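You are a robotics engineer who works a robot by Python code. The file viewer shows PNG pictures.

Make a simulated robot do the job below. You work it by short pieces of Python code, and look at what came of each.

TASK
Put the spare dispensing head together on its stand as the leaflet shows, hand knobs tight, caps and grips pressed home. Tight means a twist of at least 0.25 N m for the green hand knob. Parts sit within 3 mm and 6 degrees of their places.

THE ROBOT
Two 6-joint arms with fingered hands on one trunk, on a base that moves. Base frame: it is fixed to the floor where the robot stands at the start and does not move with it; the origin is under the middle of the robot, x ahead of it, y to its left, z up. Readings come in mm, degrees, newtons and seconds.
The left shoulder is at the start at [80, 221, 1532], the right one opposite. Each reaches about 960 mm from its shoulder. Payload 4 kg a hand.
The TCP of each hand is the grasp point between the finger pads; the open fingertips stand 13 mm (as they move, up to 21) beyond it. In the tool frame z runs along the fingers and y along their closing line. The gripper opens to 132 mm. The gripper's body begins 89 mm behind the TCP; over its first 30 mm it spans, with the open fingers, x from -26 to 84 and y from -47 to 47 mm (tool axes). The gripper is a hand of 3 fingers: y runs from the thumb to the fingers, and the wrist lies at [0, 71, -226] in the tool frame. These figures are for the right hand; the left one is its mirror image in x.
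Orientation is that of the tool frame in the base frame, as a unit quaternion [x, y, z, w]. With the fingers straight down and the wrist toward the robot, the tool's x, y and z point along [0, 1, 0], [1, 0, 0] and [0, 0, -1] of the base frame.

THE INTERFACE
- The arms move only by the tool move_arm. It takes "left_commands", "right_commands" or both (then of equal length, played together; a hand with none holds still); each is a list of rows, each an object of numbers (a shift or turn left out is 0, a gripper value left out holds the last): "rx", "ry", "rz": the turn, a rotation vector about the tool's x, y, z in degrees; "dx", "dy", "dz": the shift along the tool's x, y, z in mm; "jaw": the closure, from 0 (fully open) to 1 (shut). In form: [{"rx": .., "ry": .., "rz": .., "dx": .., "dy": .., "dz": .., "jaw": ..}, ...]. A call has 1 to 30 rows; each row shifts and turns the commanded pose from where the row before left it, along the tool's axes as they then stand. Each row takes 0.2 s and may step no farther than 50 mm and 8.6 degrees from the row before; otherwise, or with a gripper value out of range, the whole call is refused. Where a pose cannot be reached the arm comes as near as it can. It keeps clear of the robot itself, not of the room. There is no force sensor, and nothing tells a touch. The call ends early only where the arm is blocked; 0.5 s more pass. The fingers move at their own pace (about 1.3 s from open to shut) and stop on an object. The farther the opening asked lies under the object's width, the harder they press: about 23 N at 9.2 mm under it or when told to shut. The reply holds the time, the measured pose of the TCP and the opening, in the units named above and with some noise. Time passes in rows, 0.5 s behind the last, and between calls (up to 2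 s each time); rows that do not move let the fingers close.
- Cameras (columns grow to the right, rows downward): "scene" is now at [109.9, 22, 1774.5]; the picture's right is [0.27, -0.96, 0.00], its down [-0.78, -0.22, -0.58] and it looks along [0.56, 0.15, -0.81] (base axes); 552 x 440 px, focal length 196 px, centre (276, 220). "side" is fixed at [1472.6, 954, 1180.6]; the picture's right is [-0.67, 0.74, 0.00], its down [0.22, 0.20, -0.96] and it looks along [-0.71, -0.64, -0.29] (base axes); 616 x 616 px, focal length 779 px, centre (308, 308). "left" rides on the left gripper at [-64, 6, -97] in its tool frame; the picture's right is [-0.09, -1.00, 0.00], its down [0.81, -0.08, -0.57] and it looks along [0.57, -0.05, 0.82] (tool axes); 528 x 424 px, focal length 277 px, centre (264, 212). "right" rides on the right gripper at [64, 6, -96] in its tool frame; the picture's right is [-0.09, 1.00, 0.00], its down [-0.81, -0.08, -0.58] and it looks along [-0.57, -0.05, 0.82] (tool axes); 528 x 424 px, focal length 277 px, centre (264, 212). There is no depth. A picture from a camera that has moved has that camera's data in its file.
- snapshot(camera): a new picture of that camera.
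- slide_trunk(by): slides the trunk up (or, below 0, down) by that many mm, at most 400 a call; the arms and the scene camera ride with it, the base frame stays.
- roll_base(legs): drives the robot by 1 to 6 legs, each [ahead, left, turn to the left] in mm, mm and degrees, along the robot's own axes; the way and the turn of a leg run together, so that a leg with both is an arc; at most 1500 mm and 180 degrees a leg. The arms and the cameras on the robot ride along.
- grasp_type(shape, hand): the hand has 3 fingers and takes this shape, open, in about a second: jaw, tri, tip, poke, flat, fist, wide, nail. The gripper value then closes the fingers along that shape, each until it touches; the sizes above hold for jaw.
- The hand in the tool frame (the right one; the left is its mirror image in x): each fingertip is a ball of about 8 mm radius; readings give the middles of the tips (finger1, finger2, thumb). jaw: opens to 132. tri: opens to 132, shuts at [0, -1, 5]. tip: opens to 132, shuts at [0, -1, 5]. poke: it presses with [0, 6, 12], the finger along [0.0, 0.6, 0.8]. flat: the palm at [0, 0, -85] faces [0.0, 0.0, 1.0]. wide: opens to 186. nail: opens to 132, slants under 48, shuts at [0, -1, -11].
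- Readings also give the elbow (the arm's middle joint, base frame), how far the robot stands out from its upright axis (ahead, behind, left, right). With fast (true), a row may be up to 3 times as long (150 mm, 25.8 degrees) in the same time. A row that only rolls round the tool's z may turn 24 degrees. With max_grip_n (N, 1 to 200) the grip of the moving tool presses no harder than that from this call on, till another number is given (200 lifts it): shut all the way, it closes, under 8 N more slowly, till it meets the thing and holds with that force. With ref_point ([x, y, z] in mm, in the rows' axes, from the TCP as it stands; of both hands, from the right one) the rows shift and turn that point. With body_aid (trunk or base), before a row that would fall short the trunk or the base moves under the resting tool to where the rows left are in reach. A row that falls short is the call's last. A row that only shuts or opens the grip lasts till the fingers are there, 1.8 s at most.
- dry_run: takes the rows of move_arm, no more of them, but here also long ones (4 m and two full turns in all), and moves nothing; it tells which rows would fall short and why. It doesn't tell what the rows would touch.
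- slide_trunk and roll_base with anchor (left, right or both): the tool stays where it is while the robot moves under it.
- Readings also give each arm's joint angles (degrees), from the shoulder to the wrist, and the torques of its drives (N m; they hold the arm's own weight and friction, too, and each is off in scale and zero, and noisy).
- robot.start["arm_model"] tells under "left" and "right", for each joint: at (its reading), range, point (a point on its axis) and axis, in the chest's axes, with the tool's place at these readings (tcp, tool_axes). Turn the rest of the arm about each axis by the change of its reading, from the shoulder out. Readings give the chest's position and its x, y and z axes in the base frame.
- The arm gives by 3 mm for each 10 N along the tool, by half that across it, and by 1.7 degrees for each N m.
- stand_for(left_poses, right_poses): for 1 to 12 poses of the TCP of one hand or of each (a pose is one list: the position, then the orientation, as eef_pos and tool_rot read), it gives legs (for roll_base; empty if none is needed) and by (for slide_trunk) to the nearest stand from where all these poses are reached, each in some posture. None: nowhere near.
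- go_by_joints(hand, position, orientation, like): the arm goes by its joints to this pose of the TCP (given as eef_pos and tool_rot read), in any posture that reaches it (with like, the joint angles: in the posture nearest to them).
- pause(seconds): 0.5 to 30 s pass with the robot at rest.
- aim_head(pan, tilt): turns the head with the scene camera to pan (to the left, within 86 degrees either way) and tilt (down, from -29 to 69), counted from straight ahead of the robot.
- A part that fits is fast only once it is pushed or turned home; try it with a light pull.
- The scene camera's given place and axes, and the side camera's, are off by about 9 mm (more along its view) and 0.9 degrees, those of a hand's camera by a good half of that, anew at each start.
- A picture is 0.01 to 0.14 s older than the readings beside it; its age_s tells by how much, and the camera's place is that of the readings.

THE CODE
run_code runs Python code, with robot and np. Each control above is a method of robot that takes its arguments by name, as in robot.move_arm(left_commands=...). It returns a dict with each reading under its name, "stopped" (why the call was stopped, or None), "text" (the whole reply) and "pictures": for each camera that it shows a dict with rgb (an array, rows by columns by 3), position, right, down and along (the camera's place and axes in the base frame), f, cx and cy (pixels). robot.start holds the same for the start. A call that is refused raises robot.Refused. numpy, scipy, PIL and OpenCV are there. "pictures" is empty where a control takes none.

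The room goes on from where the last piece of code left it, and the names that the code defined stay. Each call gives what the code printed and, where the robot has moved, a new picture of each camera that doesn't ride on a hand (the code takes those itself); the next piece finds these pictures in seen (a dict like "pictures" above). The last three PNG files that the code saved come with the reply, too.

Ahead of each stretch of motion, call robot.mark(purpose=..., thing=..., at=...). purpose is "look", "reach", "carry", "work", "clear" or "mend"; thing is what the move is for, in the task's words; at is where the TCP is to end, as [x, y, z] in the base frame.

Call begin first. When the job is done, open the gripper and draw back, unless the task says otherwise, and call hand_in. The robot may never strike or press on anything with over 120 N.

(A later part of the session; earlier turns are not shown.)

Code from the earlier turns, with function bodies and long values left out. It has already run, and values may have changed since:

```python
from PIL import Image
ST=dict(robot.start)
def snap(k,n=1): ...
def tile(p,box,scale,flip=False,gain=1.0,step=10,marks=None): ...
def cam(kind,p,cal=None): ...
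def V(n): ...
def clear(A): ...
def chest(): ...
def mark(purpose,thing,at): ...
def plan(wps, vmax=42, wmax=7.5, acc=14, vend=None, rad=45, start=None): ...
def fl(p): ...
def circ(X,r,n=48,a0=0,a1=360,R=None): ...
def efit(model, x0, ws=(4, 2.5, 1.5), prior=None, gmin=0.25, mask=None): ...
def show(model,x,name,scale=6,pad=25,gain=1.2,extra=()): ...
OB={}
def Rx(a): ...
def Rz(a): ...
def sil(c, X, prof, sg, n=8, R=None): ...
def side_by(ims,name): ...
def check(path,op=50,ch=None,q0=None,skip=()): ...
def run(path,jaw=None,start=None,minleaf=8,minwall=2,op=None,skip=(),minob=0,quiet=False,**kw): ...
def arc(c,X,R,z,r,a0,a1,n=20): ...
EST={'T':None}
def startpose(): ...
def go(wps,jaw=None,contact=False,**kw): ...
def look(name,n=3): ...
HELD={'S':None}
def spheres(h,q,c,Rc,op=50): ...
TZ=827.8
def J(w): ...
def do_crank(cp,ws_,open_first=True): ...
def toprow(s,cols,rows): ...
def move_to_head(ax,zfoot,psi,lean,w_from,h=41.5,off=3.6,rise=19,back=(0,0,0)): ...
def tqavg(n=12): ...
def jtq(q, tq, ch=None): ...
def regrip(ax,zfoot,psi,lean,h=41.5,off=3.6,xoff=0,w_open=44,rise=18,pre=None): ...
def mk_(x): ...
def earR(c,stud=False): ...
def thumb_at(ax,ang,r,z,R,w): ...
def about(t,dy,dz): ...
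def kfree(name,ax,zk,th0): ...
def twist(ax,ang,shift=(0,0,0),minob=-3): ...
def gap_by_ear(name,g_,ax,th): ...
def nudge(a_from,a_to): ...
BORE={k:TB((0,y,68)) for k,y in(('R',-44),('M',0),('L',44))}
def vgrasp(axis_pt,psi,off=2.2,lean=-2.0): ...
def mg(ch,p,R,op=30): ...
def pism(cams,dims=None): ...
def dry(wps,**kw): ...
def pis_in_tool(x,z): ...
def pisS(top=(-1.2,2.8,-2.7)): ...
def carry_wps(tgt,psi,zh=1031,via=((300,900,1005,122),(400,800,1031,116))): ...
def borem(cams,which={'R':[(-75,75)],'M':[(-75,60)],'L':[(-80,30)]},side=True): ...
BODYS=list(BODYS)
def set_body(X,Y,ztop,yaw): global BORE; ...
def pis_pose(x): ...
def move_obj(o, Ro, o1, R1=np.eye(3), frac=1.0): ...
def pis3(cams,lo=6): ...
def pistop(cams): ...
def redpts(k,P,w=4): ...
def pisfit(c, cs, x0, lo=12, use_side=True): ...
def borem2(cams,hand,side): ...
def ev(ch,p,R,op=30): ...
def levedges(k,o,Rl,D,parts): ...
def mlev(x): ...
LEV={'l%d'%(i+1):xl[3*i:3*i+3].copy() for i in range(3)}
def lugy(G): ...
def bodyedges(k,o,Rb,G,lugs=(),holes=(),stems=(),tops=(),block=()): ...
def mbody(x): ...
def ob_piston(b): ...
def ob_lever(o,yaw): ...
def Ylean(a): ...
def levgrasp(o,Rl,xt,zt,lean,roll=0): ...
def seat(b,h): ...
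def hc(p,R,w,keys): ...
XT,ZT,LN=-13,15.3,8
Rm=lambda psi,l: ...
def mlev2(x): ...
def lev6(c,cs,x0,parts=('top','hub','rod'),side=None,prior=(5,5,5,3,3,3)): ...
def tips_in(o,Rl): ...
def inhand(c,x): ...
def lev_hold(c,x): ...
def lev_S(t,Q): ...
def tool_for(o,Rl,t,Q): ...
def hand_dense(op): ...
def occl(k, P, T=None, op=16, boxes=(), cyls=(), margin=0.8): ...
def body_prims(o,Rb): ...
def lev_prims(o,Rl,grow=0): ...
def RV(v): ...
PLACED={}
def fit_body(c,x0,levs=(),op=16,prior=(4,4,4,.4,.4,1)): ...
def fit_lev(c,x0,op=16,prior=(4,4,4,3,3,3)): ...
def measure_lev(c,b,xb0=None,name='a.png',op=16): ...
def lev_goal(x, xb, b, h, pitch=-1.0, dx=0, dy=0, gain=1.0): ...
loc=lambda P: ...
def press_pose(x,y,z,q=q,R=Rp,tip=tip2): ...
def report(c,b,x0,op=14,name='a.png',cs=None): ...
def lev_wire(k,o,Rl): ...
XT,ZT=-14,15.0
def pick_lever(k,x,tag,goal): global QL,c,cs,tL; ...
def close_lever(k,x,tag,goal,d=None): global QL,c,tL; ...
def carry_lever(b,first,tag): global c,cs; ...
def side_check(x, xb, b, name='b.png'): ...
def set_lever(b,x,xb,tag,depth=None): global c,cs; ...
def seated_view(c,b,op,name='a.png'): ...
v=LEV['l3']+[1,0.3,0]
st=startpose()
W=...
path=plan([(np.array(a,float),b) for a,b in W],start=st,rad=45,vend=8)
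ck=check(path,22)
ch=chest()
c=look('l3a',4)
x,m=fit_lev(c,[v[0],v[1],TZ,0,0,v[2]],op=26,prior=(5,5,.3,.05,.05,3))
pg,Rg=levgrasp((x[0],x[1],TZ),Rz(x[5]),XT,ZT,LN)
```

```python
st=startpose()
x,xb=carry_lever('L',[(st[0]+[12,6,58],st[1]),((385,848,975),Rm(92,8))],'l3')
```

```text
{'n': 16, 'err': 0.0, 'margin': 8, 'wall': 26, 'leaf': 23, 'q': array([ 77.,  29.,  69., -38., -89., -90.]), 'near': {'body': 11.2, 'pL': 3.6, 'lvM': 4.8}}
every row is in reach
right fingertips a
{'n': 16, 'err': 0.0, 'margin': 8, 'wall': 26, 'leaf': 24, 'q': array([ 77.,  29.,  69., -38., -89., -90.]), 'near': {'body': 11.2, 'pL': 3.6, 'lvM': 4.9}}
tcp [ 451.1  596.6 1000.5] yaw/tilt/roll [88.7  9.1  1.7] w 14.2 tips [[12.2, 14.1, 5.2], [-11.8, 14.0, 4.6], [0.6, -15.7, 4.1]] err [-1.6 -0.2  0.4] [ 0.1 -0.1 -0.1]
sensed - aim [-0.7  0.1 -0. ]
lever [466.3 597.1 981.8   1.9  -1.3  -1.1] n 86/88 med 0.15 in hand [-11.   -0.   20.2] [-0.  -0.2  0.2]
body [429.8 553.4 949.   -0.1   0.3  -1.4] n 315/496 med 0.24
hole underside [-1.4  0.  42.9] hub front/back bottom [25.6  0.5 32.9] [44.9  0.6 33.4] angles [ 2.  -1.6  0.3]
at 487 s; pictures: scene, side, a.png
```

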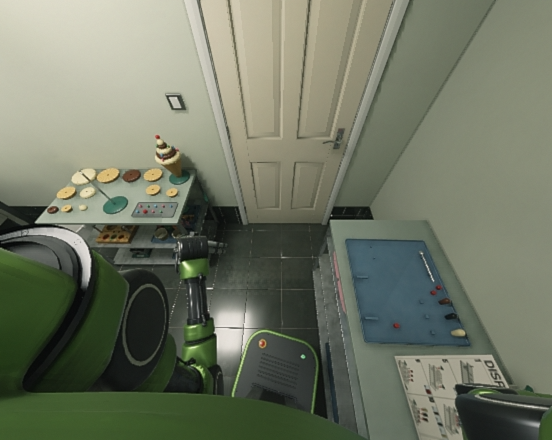

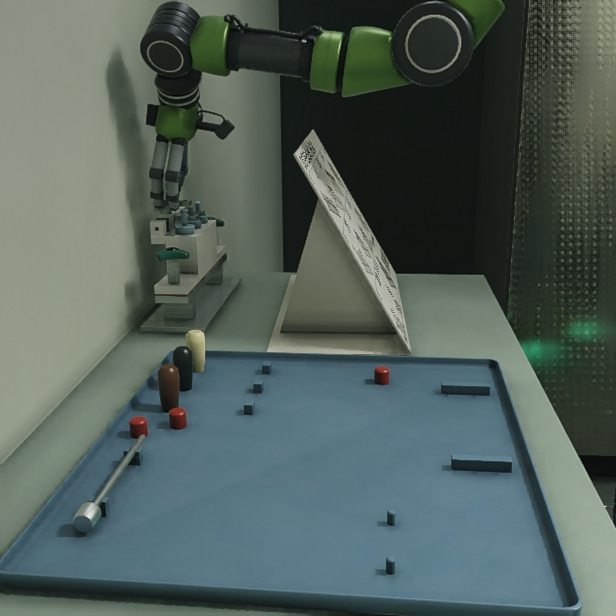

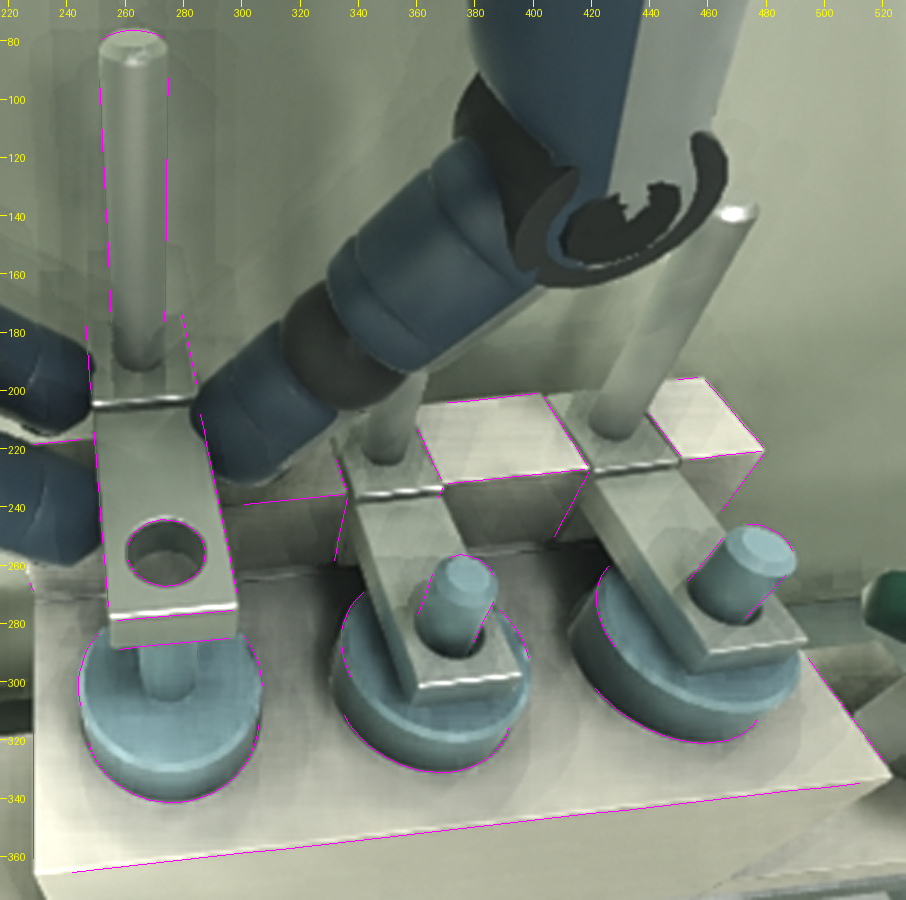

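```python
tL,QL=lev_hold(c,x)
p,R=lev_goal(x,xb,'L',37.8,pitch=-1.0,gain=0.88)
r=go([(p,R)],vmax=5,acc=4,skip=('body','pL'))
c=look('l3f',4); cs=cam('side',snap('side',6))
x,xb=measure_lev(c,'L',xb,op=15)
side_check(x,xb,'L')
```

```text
{'n': 2, 'err': 0.0, 'margin': 26, 'wall': 24, 'leaf': 69, 'q': array([ 76.,  29.,  67., -40., -88., -88.]), 'near': {'lvM': 3.3}}
tcp [453.2 597.4 994. ] yaw/tilt/roll [88.1  8.5 -0.3] w 14.2 tips [[12.2, 14.1, 5.2], [-11.8, 14.0, 4.6], [0.6, -15.7, 4.1]] err [-0.4  0.5 -0.7] [ 0.  -0.  -0.3]
sensed - aim [ 0.2  0.4 -0.9]
lever [467.6 596.4 975.7  -0.5  -0.6  -2. ] n 87/88 med 0.12 in hand [-11.   -0.4  20.3] [-0.5 -0.1 -0.2]
body [429.8 554.1 949.1   0.    0.3  -1.4] n 296/496 med 0.22
hole underside [ 0.1 -0.4 36.9] hub front/back bottom [26.9 -0.7 26.6] [46.3 -0.9 26.9] angles [-0.5 -1.  -0.6]
at 488 s; pictures: scene, side, a.png, b.png
```

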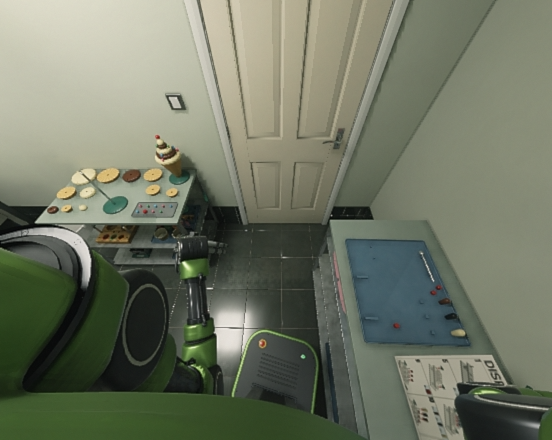

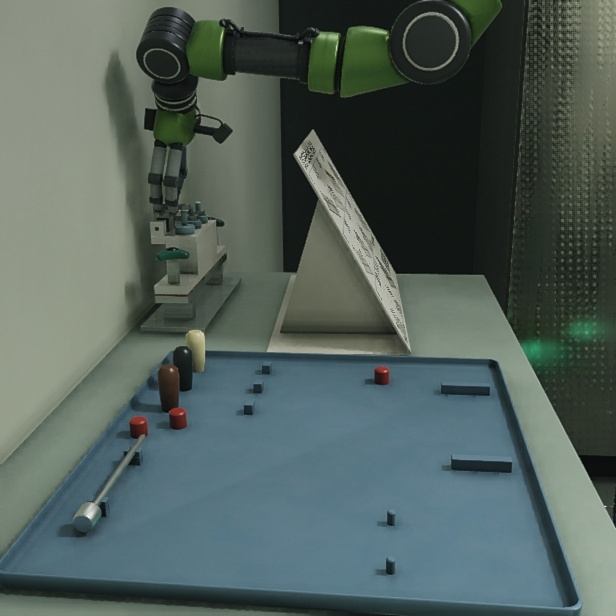

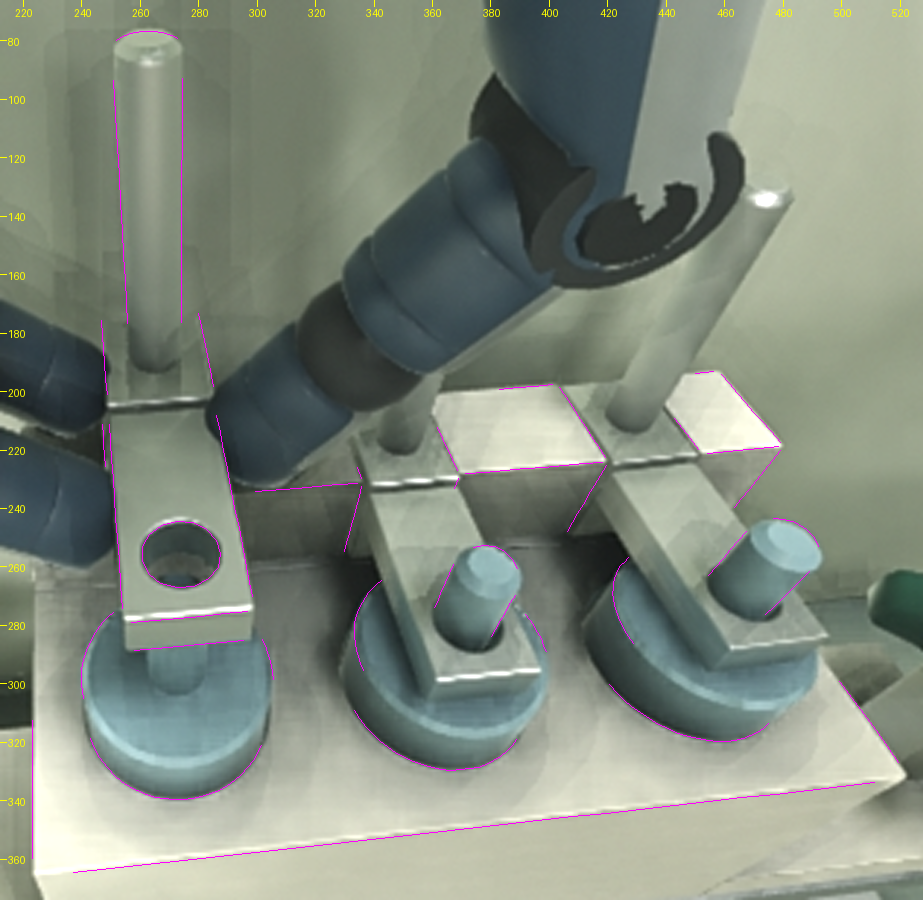

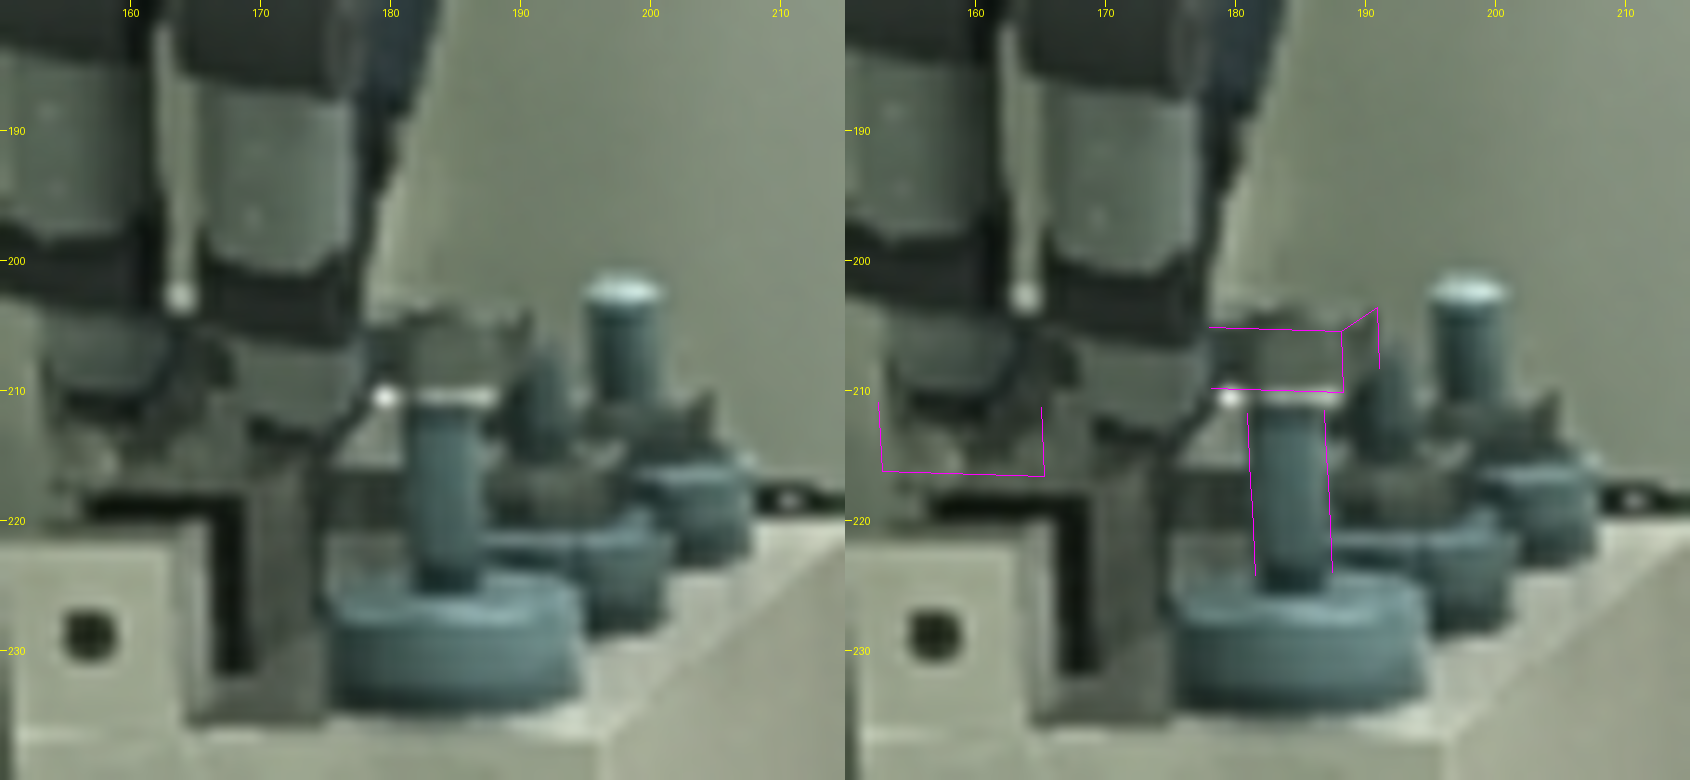

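```python
p0,R0=startpose();p1,R1=lev_goal(x,xb,'L',36.9,pitch=-1.0,gain=0.8)
R1=Rz(0.45)@R0;p1=p0+[0,0.55,0];dz=10.0
mark('work','lever',p0+[0,0,-dz])
path=[(p1+[0,0,-dz*f],R1) for f in(0.04,0.25,0.55,0.85,1,1,1)]
HELD['S']=None
run(path,[None]*6+[J(18.5)],start=(p0,R0),skip=('body','pL'),minob=-3,op=16)
EST['T']=None
c=look('l3g',4); cs=cam('side',snap('side',4));print(ST['right_joint torques'])
side_by([tile(fl(c),(200,70,528,350),3.2,gain=1.3,step=20),tile(cs,(145,175,215,245),11,gain=1.4)],'b.png')
```

```text
{'n': 7, 'err': 0.0, 'margin': 27, 'wall': 24, 'leaf': 64, 'q': array([ 76.,  29.,  65., -40., -87., -87.]), 'near': {'lvM': 3.0}}
tcp [454.4 596.4 984.6] yaw/tilt/roll [88.6  8.5 -0.2] w 19.7 tips [[11.6, 16.6, 4.5], [-12.2, 16.0, 5.0], [-0.2, -17.5, 2.8]] err [ 0.7 -1.3  0.5] [ 0.  0. -0.]
[0.22, 19.31, 0.06, 7.13, -0.46, 0.2, 0.11]
at 490 s; pictures: scene, side, b.png
```

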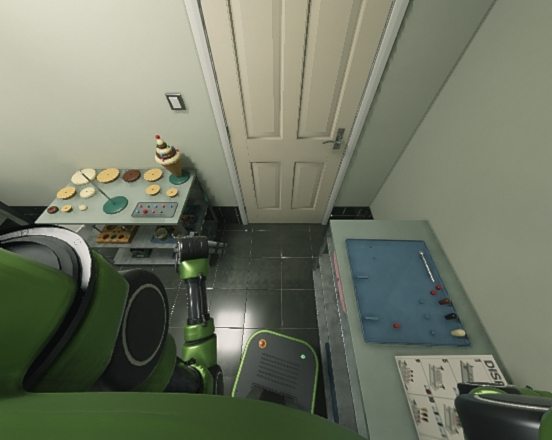

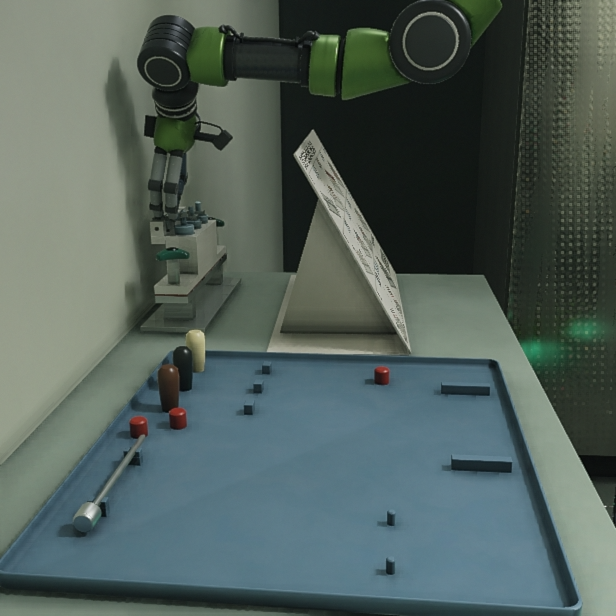

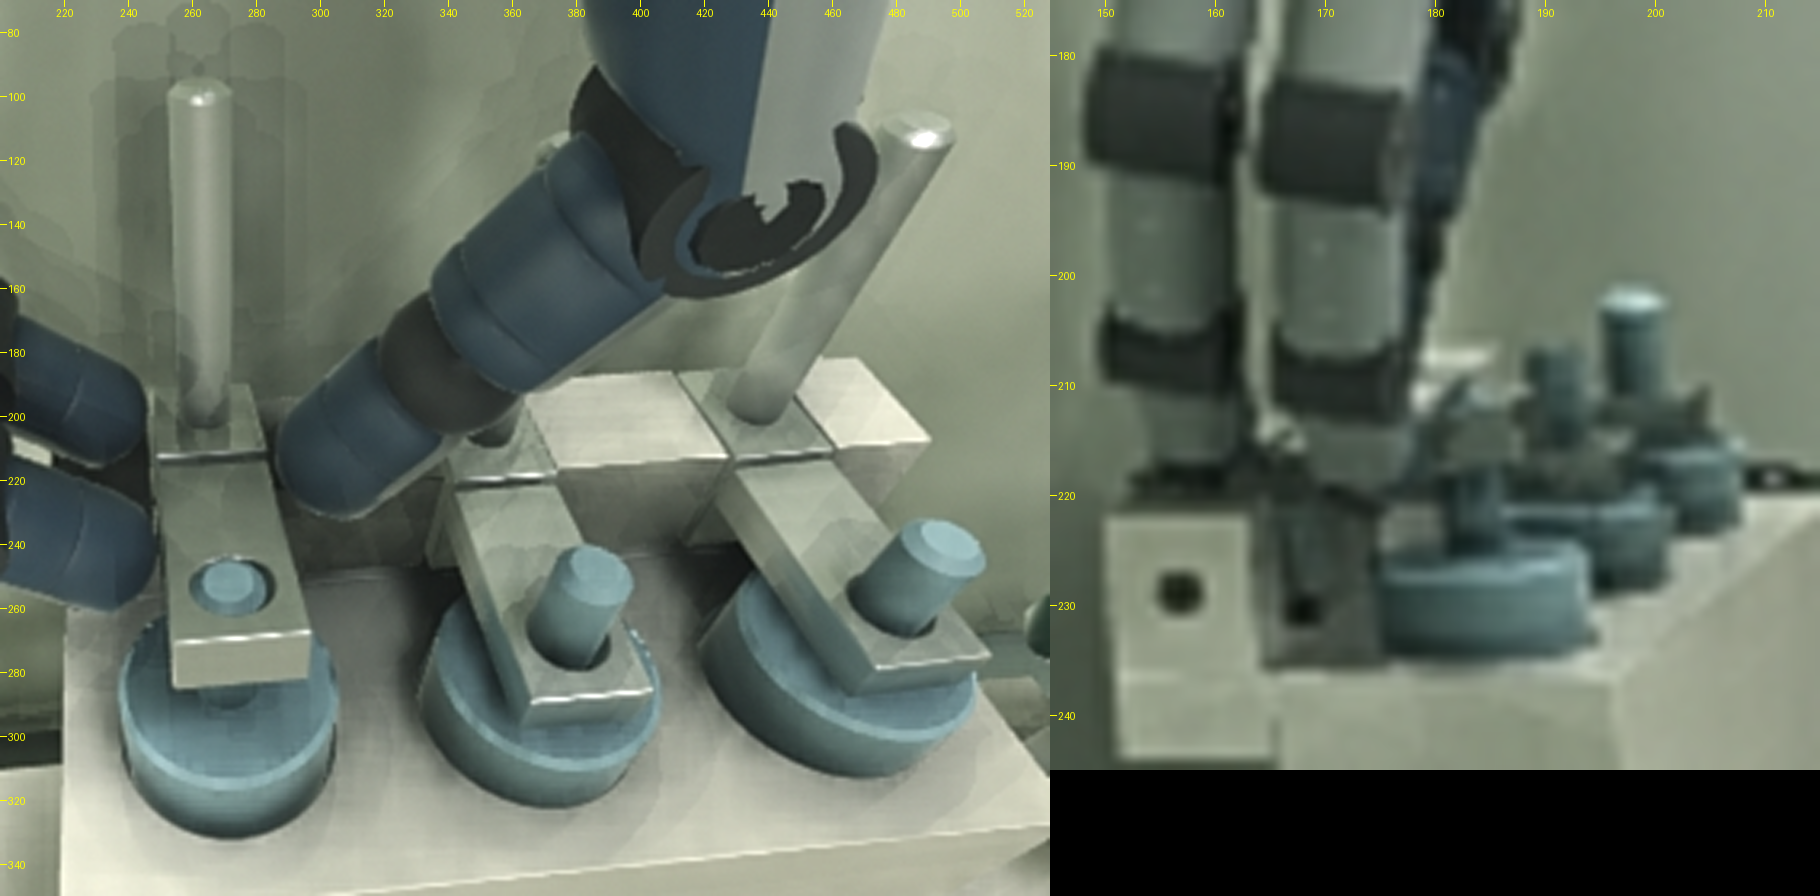

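```python
xl_,xb=report(c,'L',np.r_[seat('L',11)+[-2,0,0],0,12,-1.5],op=19)
q=xb[:3]+RV(xb[3:])@[0,44,0];print(q)
p0,R0=startpose();w=ST['right_width'];tipL=np.array([-12,16.8,5.0])
PP=lambda x,y,z:press_pose(x,y,z,q=q,tip=tipL)
Wp=[(p0+[-4,0,18],R0),PP(2,11,57),PP(-10,0.5,51),PP(-11,0.5,46)]
for p,R in Wp+[PP(-11.5,0,38),PP(-11.5,0,27.5)]:print(p,hc(p,R,19,('body','pM','kL','lvM')))
```

```text
[466.7 596.8 956.    1.4  11.7  -1. ] n 88/88 med 0.20 [430.4 553.7 948.5  -0.    0.3  -1.6] n 276/496 med 0.27
hole under [ 1.5 -0.6 25.5] pin hole [37.  -0.1 17.4] arm end top [-6.1 -0.8 34.2] ang [ 1.2 11.4  0.6]
[431.6 597.7 948.5]
[ 450.6  596.5 1002.2] (np.float64(8.3), 'lvM', 27, 96)
[ 420.8  592.2 1008.6] (np.float64(20.0), 'pM', 58, 66)
[ 408.5  582.  1002.6] (np.float64(16.5), 'pM', 70, 53)
[407.5 582.  997.6] (np.float64(14.5), 'pM', 71, 52)
[407.  581.5 989.6] (np.float64(12.2), 'pM', 72, 51)
[407.  581.5 979.1] (np.float64(6.7), 'lvM', 72, 53)
at 490 s; pictures: a.png
```

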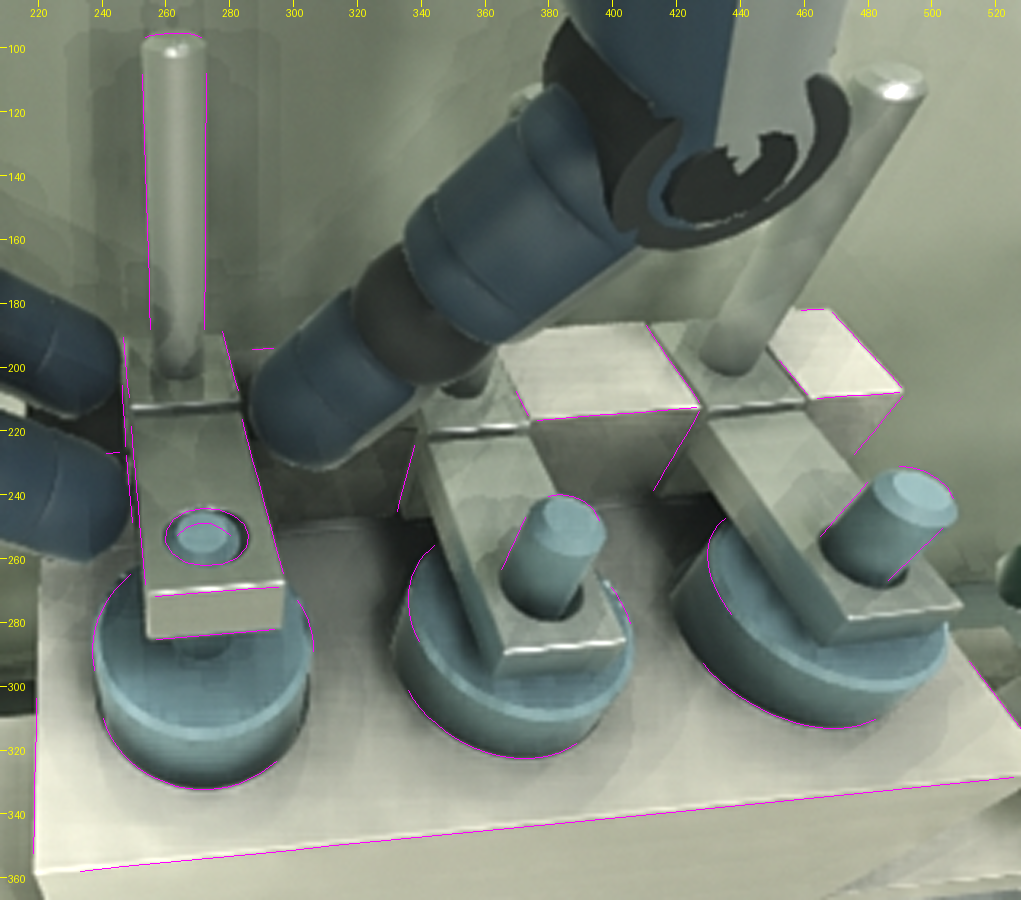

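```python
mark('mend','lever',PP(-11.2,0,27)[0])
Wp=[(p0+[-4,0,16],R0),PP(2,11,53),PP(-10.5,0.5,49),PP(-11,0.5,45)]
r=go(Wp,vmax=14,acc=7,vend=3,rad=6,skip=('pL',))
S_=go.sensed;f=Rz(1.5)@(S_[0]+S_[1]@tipL-q);print('finger',f)
if -13<f[0]<-8 and abs(f[1])<3:
    r=go([PP(-10.6,0,38),PP(-11.2,0,27)],vmax=3.2,acc=2,rad=2,skip=('pL',),contact=True)
c=look('l3h',4); cs=cam('side',snap('side',4));print(ST['right_joint torques'])
side_by([tile(fl(c),(190,40,400,300),3.6,gain=1.4),tile(cs,(145,175,215,245),13,gain=1.4)],'b.png')
```

```text
{'n': 8, 'err': 0.0, 'margin': 24, 'wall': 24, 'leaf': 52, 'q': array([ 78.,  21.,  80., -40., -91., -92.]), 'near': {'body': 7.3, 'lvM': 3.0}}
tcp [405.3 582.3 996.5] yaw/tilt/roll [88.7  8.8 -0.3] w 19.9 tips [[12.3, 17.3, 5.5], [-12.7, 16.8, 4.9], [-0.2, -17.5, 2.8]] err [-2.3  0.2 -0.1] [-0.1  0.2  0.2]
sensed - aim [-1.8  0.2 -0.2]
finger [-12.8   0.7  44.7]
{'n': 7, 'err': 0.0, 'margin': 25, 'wall': 71, 'leaf': 51, 'q': array([ 78.,  21.,  77., -40., -88., -91.]), 'near': {'pM': 8.0, 'lvM': 6.2}}
tcp [406.9 582.4 978.9] yaw/tilt/roll [88.6  9.2  0.2] w 17.3 tips [[12.3, 17.3, 5.5], [-11.3, 17.9, 7.1], [-0.1, -18.4, 3.9]] err [-0.4  0.9  0.3] [ 0.4 -0.2  0.1]
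sensed - aim [-0.6  0.2  0.4]
[-0.32, 18.1, -0.09, 7.55, -0.39, 0.81, 0.44]
at 494 s; pictures: scene, side, b.png
```

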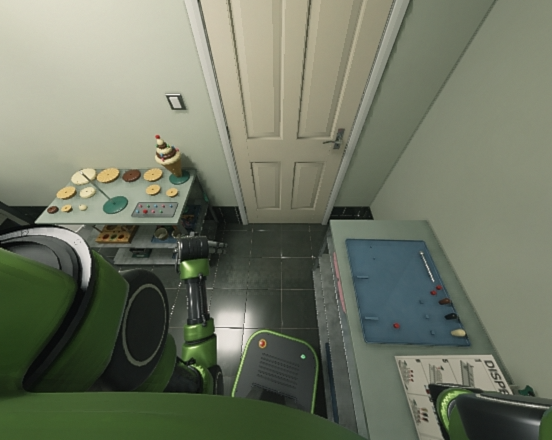

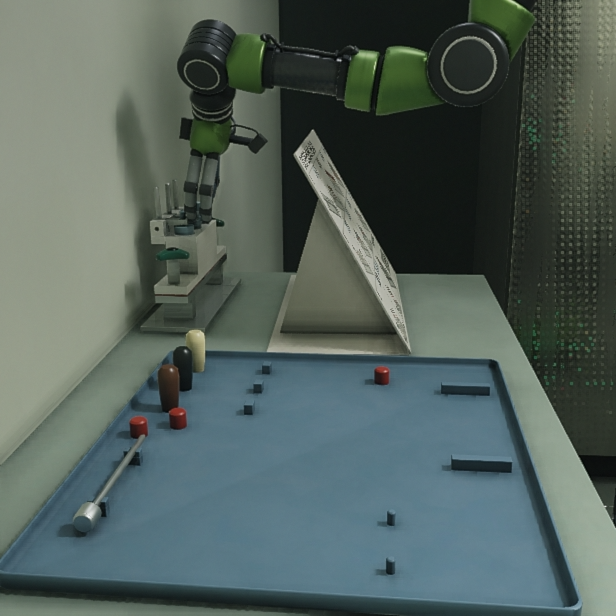

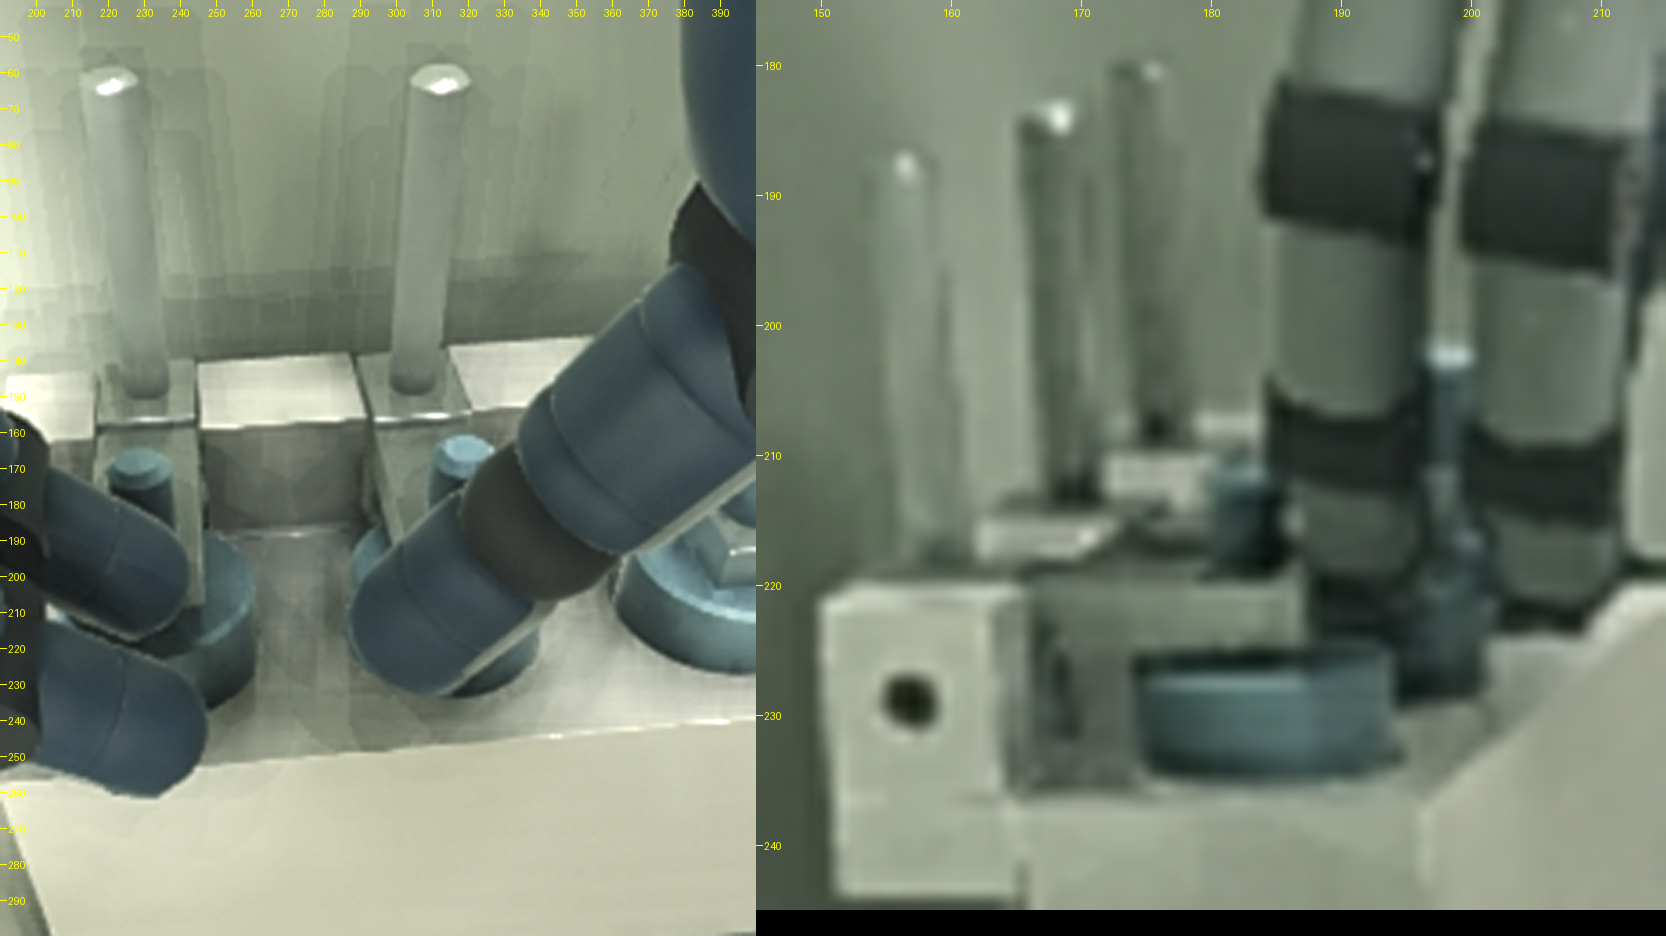

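```python
EST['T']=None
p0,R0=startpose()
OB['lvL']=ob_lever(seat('L',1.5),-1.5)
mark('clear','lever',p0+[-2,18,32])
r=go([(p0+[-2,0,16],R0),(p0+[-2,18,32],R0)],vmax=16,acc=8,rad=10,skip=('pL','lvL'))
c=look('l3i',6); cs=cam('side',snap('side',8))
PLACED['L']=(seat('L',1.5),Rz(-1.5))
xb,mb=fit_body(c,np.r_[BORE['M'],0,0,BODYS[3]],[],19,prior=(2,2,1,.1,.1,.3));print(xb,efit.info)
L=[]
for j in(-1,0,1):L+=lev_wire(c,xb[:3]+RV(xb[3:])@[36.2,44*j,2.0],Rz(-1.5))
show(lambda y:L,0,'a.png',scale=5,pad=15,gain=1.4)
side_by([tile(cs,(140,175,215,245),13,gain=1.4)],'b.png')
```

```text
{'n': 4, 'err': 0.0, 'margin': 21, 'wall': 73, 'leaf': 48, 'q': array([ 76.,  21.,  84., -40., -94., -93.]), 'near': {'lvM': 11.4}}
tcp [ 404.8  600.5 1010.6] yaw/tilt/roll [88.7  9.4  0. ] w 18.2 tips [[12.3, 17.3, 5.5], [-12.2, 17.3, 5.0], [-0.1, -18.4, 3.9]] err [ 0.1  0.8 -0.4] [-0.2 -0.2  0.1]
sensed - aim [0.4 0.7 0. ]
[429.5 552.9 948.7   0.    0.1  -1.5] n 281/496 med 0.20
at 495 s; pictures: scene, side, a.png, b.png
```

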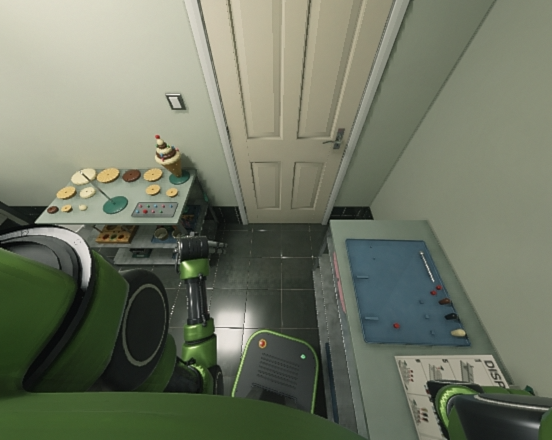

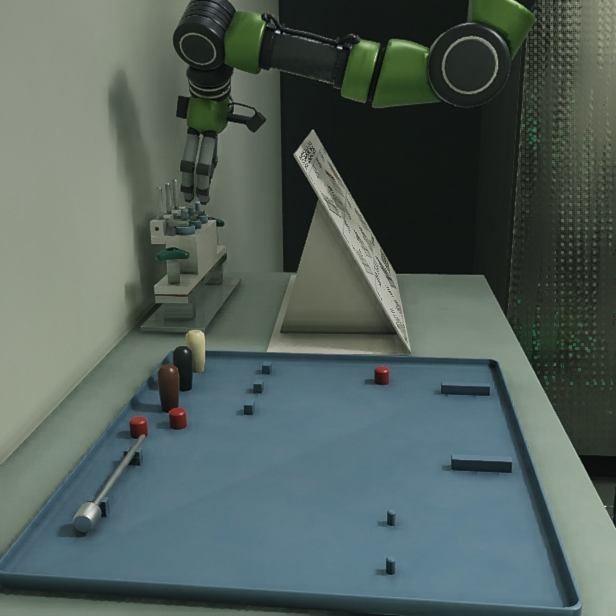

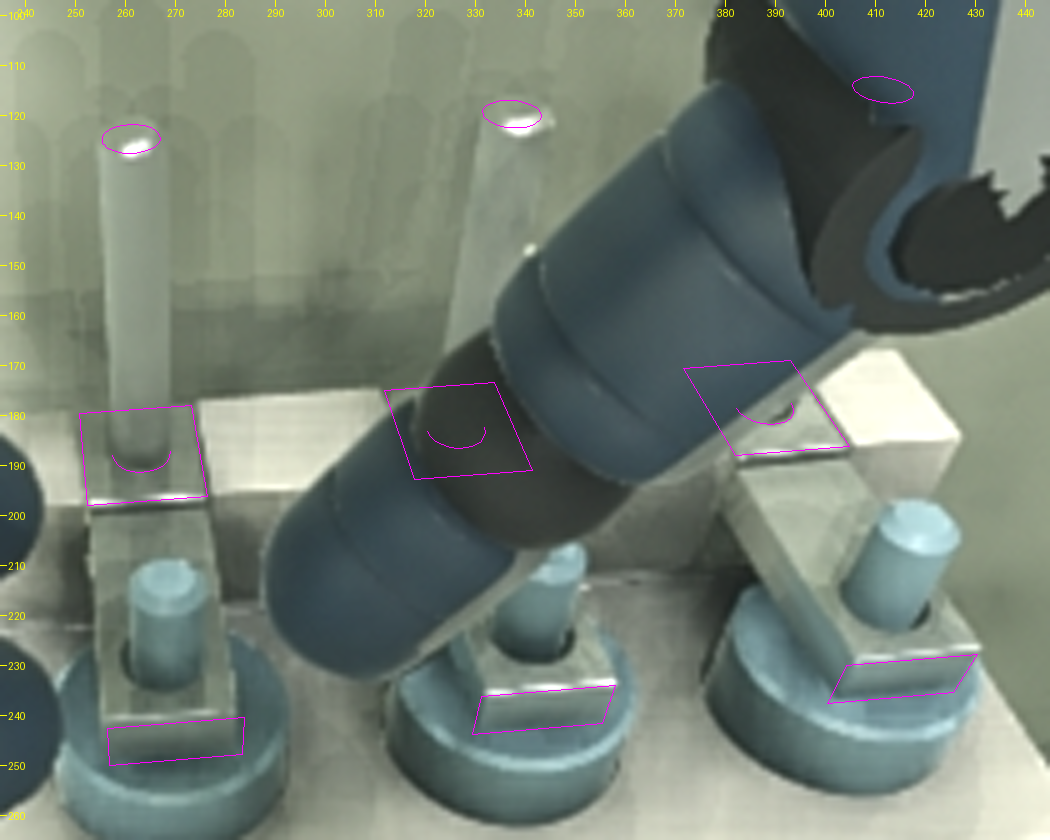

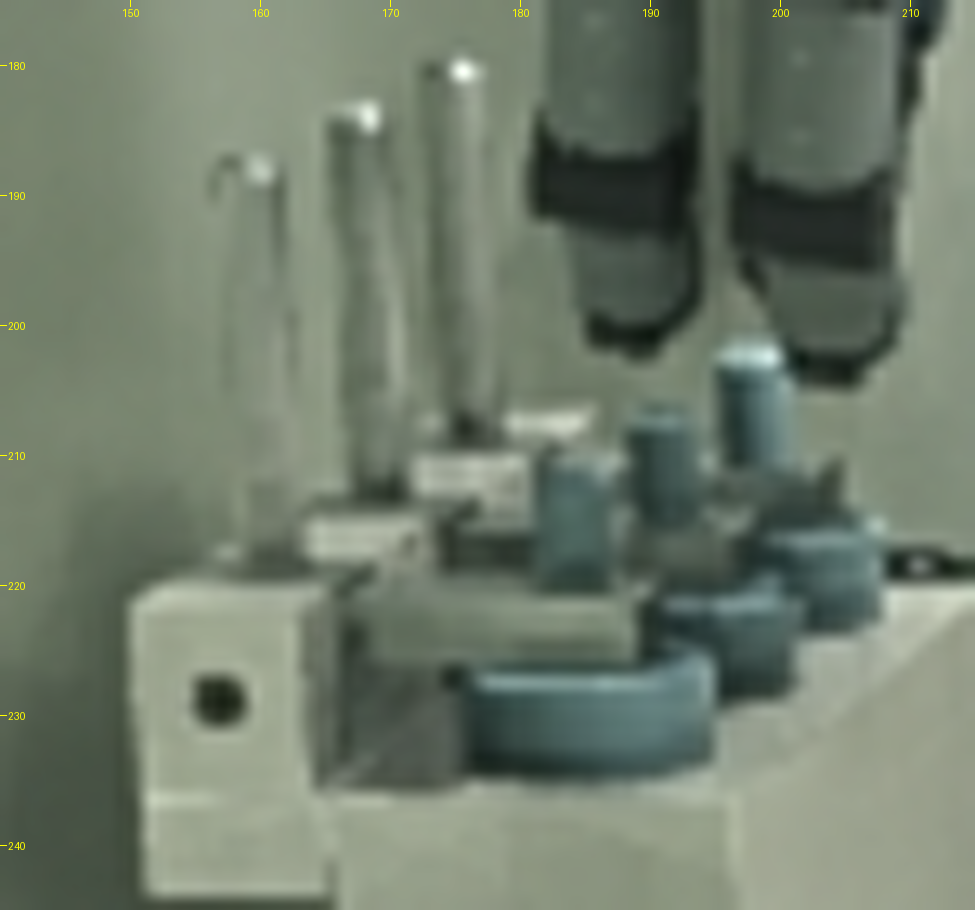

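```python
a=fl(V('lev0'));
side_by([tile(cs,(60,410,170,545),7,gain=1.3),tile(a,(220,60,335,135),7,gain=1.1)],'a.png')
Image.fromarray(np.clip(fl(V('p1a'))['rgb']*1.1,0,255).astype(np.uint8)).resize((1056,848),Image.LANCZOS).save('b.png')
print(OB['pin'],OB['kL'],cs['position'])
```

```text
[('b', 375, 1140, 3, 80, -1.6, 825.7, 841.5), ('c', 377, 1210, 11, 825.7, 847), ('b', 373.8, 1093, 9, 4, -1.6, 825.7, 841), ('b', 376.3, 1186, 9, 4, -1.6, 825.7, 841)] [('c', 433, 674, 26, 925, 943), ('c', 433, 674, 9, 890, 943)] [ 154.4 1748.1 1179.5]
at 495 s; pictures: a.png, b.png
```

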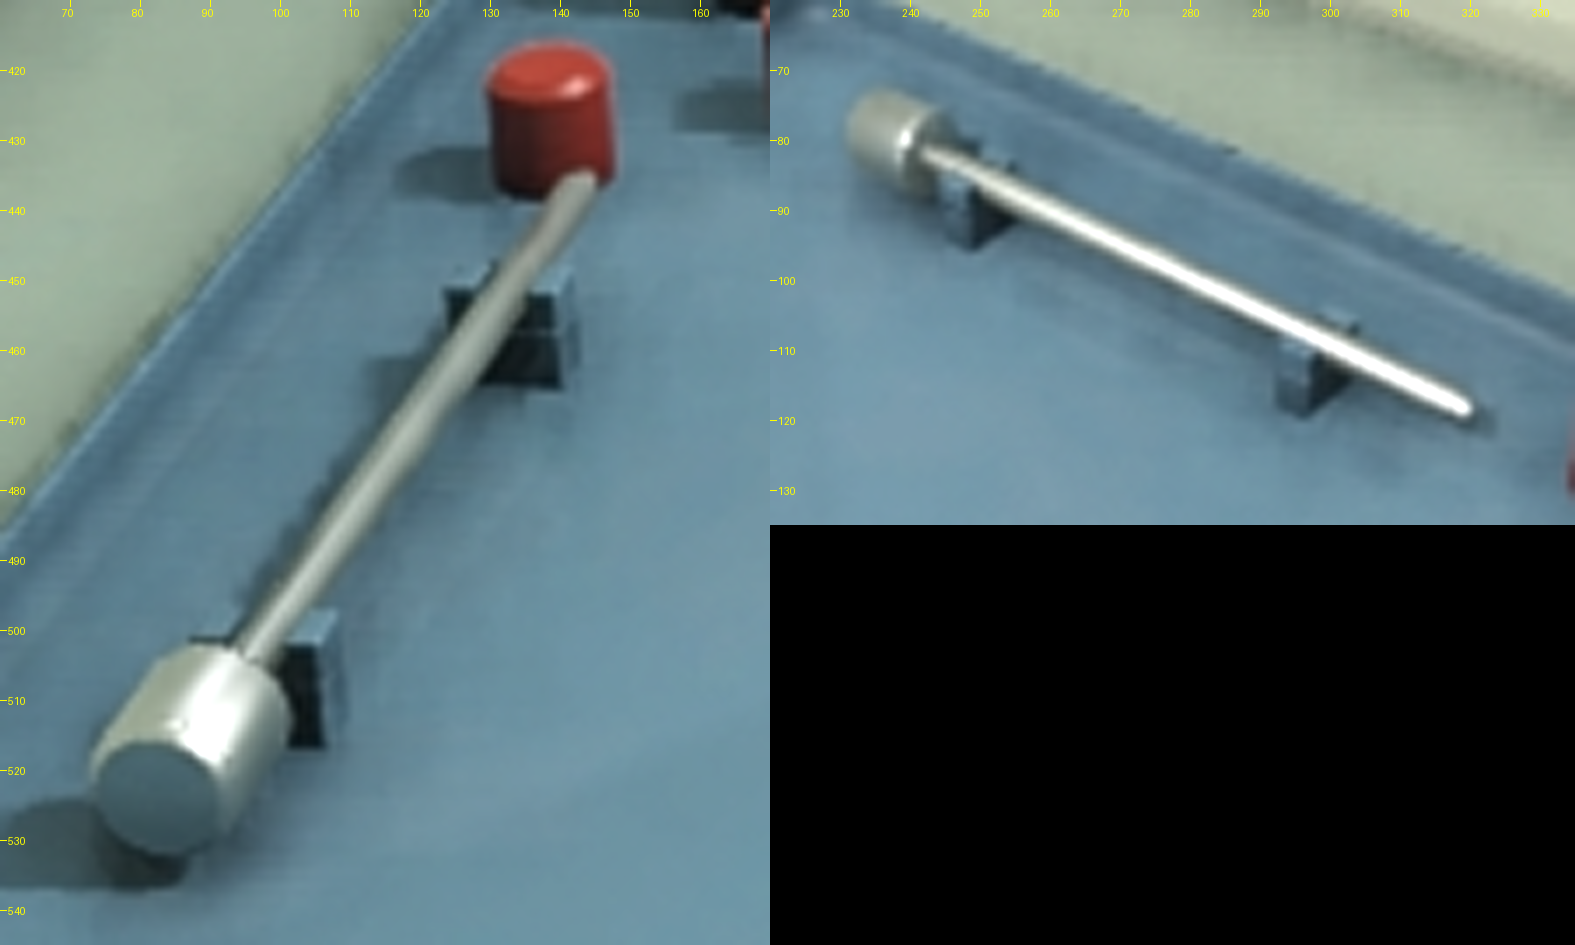

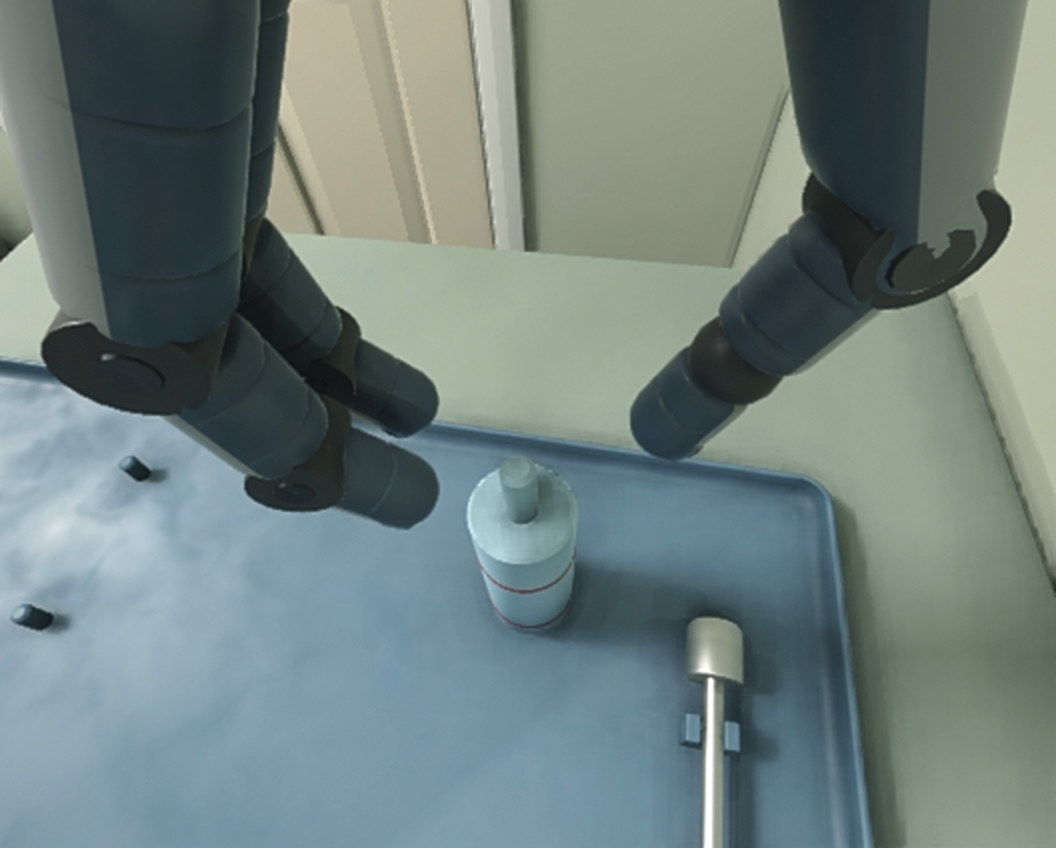

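```python
def pin_frame(yaw,pitch=0):
    # z of this frame runs from the head's end to the tip
    return Rz(yaw)@Rx(pitch)@np.array([[1,0,0],[0,0,-1],[0,1,0]],float)
def pin_edges(k,o,Rp,D,parts):
    rh,Lh,rs,Lt=D;M=[]
    if 'head' in parts:M+=[sil(k,o,((3,rh),(Lh-3,rh)),s,R=Rp,n=6) for s in(-1,1)]
    if 'shaft' in parts:M+=[sil(k,o,((Lh+25,rs),(Lt-45,rs)),s,R=Rp,n=14) for s in(-1,1)]+[sil(k,o,((Lt-25,rs),(Lt-8,rs)),s,R=Rp,n=5) for s in(-1,1)]
    if 'end' in parts:M+=[arc(k,o,Rp,0.7,rh-0.7,-70,70,10)]
    if 'endfull' in parts:M+=[circ(o,rh-2,16,R=Rp)]
    if 'inner' in parts:M+=[arc(k,o,Rp,Lh-0.5,rh-0.5,30,80,5),arc(k,o,Rp,Lh-0.5,rh-0.5,-80,-30,5)]
    if 'innerfar' in parts:M+=[arc(k,o,Rp,Lh-0.7,rh-0.7,100,150,5),arc(k,o,Rp,Lh-0.7,rh-0.7,-150,-100,5)]
    return [(k,P) for P in M]
kA,kB,kC=V('p1a'),V('p1b'),V('lev0')
def mpin(x):
    o=x[:3];Rp=pin_frame(x[3]);D=x[4:8]
    return pin_edges(cs,o,Rp,D,('head','shaft','endfull'))+pin_edges(kA,o+x[8:11],Rp,D,('head','shaft','end','innerfar'))+pin_edges(kC,o,Rp,D,('head','shaft','end'))
xp=efit(mpin,[377,1222,838,-1.6,8.5,20,2.8,161,0,0,0],ws=(4,2.5,1.5,1.2),prior=[5,5,3,2,2,3,1,.1,.7,.7,.7]);print(xp,efit.info)
tip=[(k,(xp[:3]+pin_frame(xp[3])[:,2]*L)[None]) for k in(cs,kC) for L in(161,166)]
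for k,nm in((cs,'a.png'),(kA,'b.png'),(kC,'c.png')):show(lambda y:[q for q in mpin(xp)+tip if q[0] is k],0,nm,scale=7,pad=12)
```

```text
[ 377.8 1217.6  837.9   -1.6    8.8   16.4    2.1  161.    -0.4    0.6    0.3] n 165/196 med 0.32
at 495 s; pictures: a.png, b.png, c.png
```

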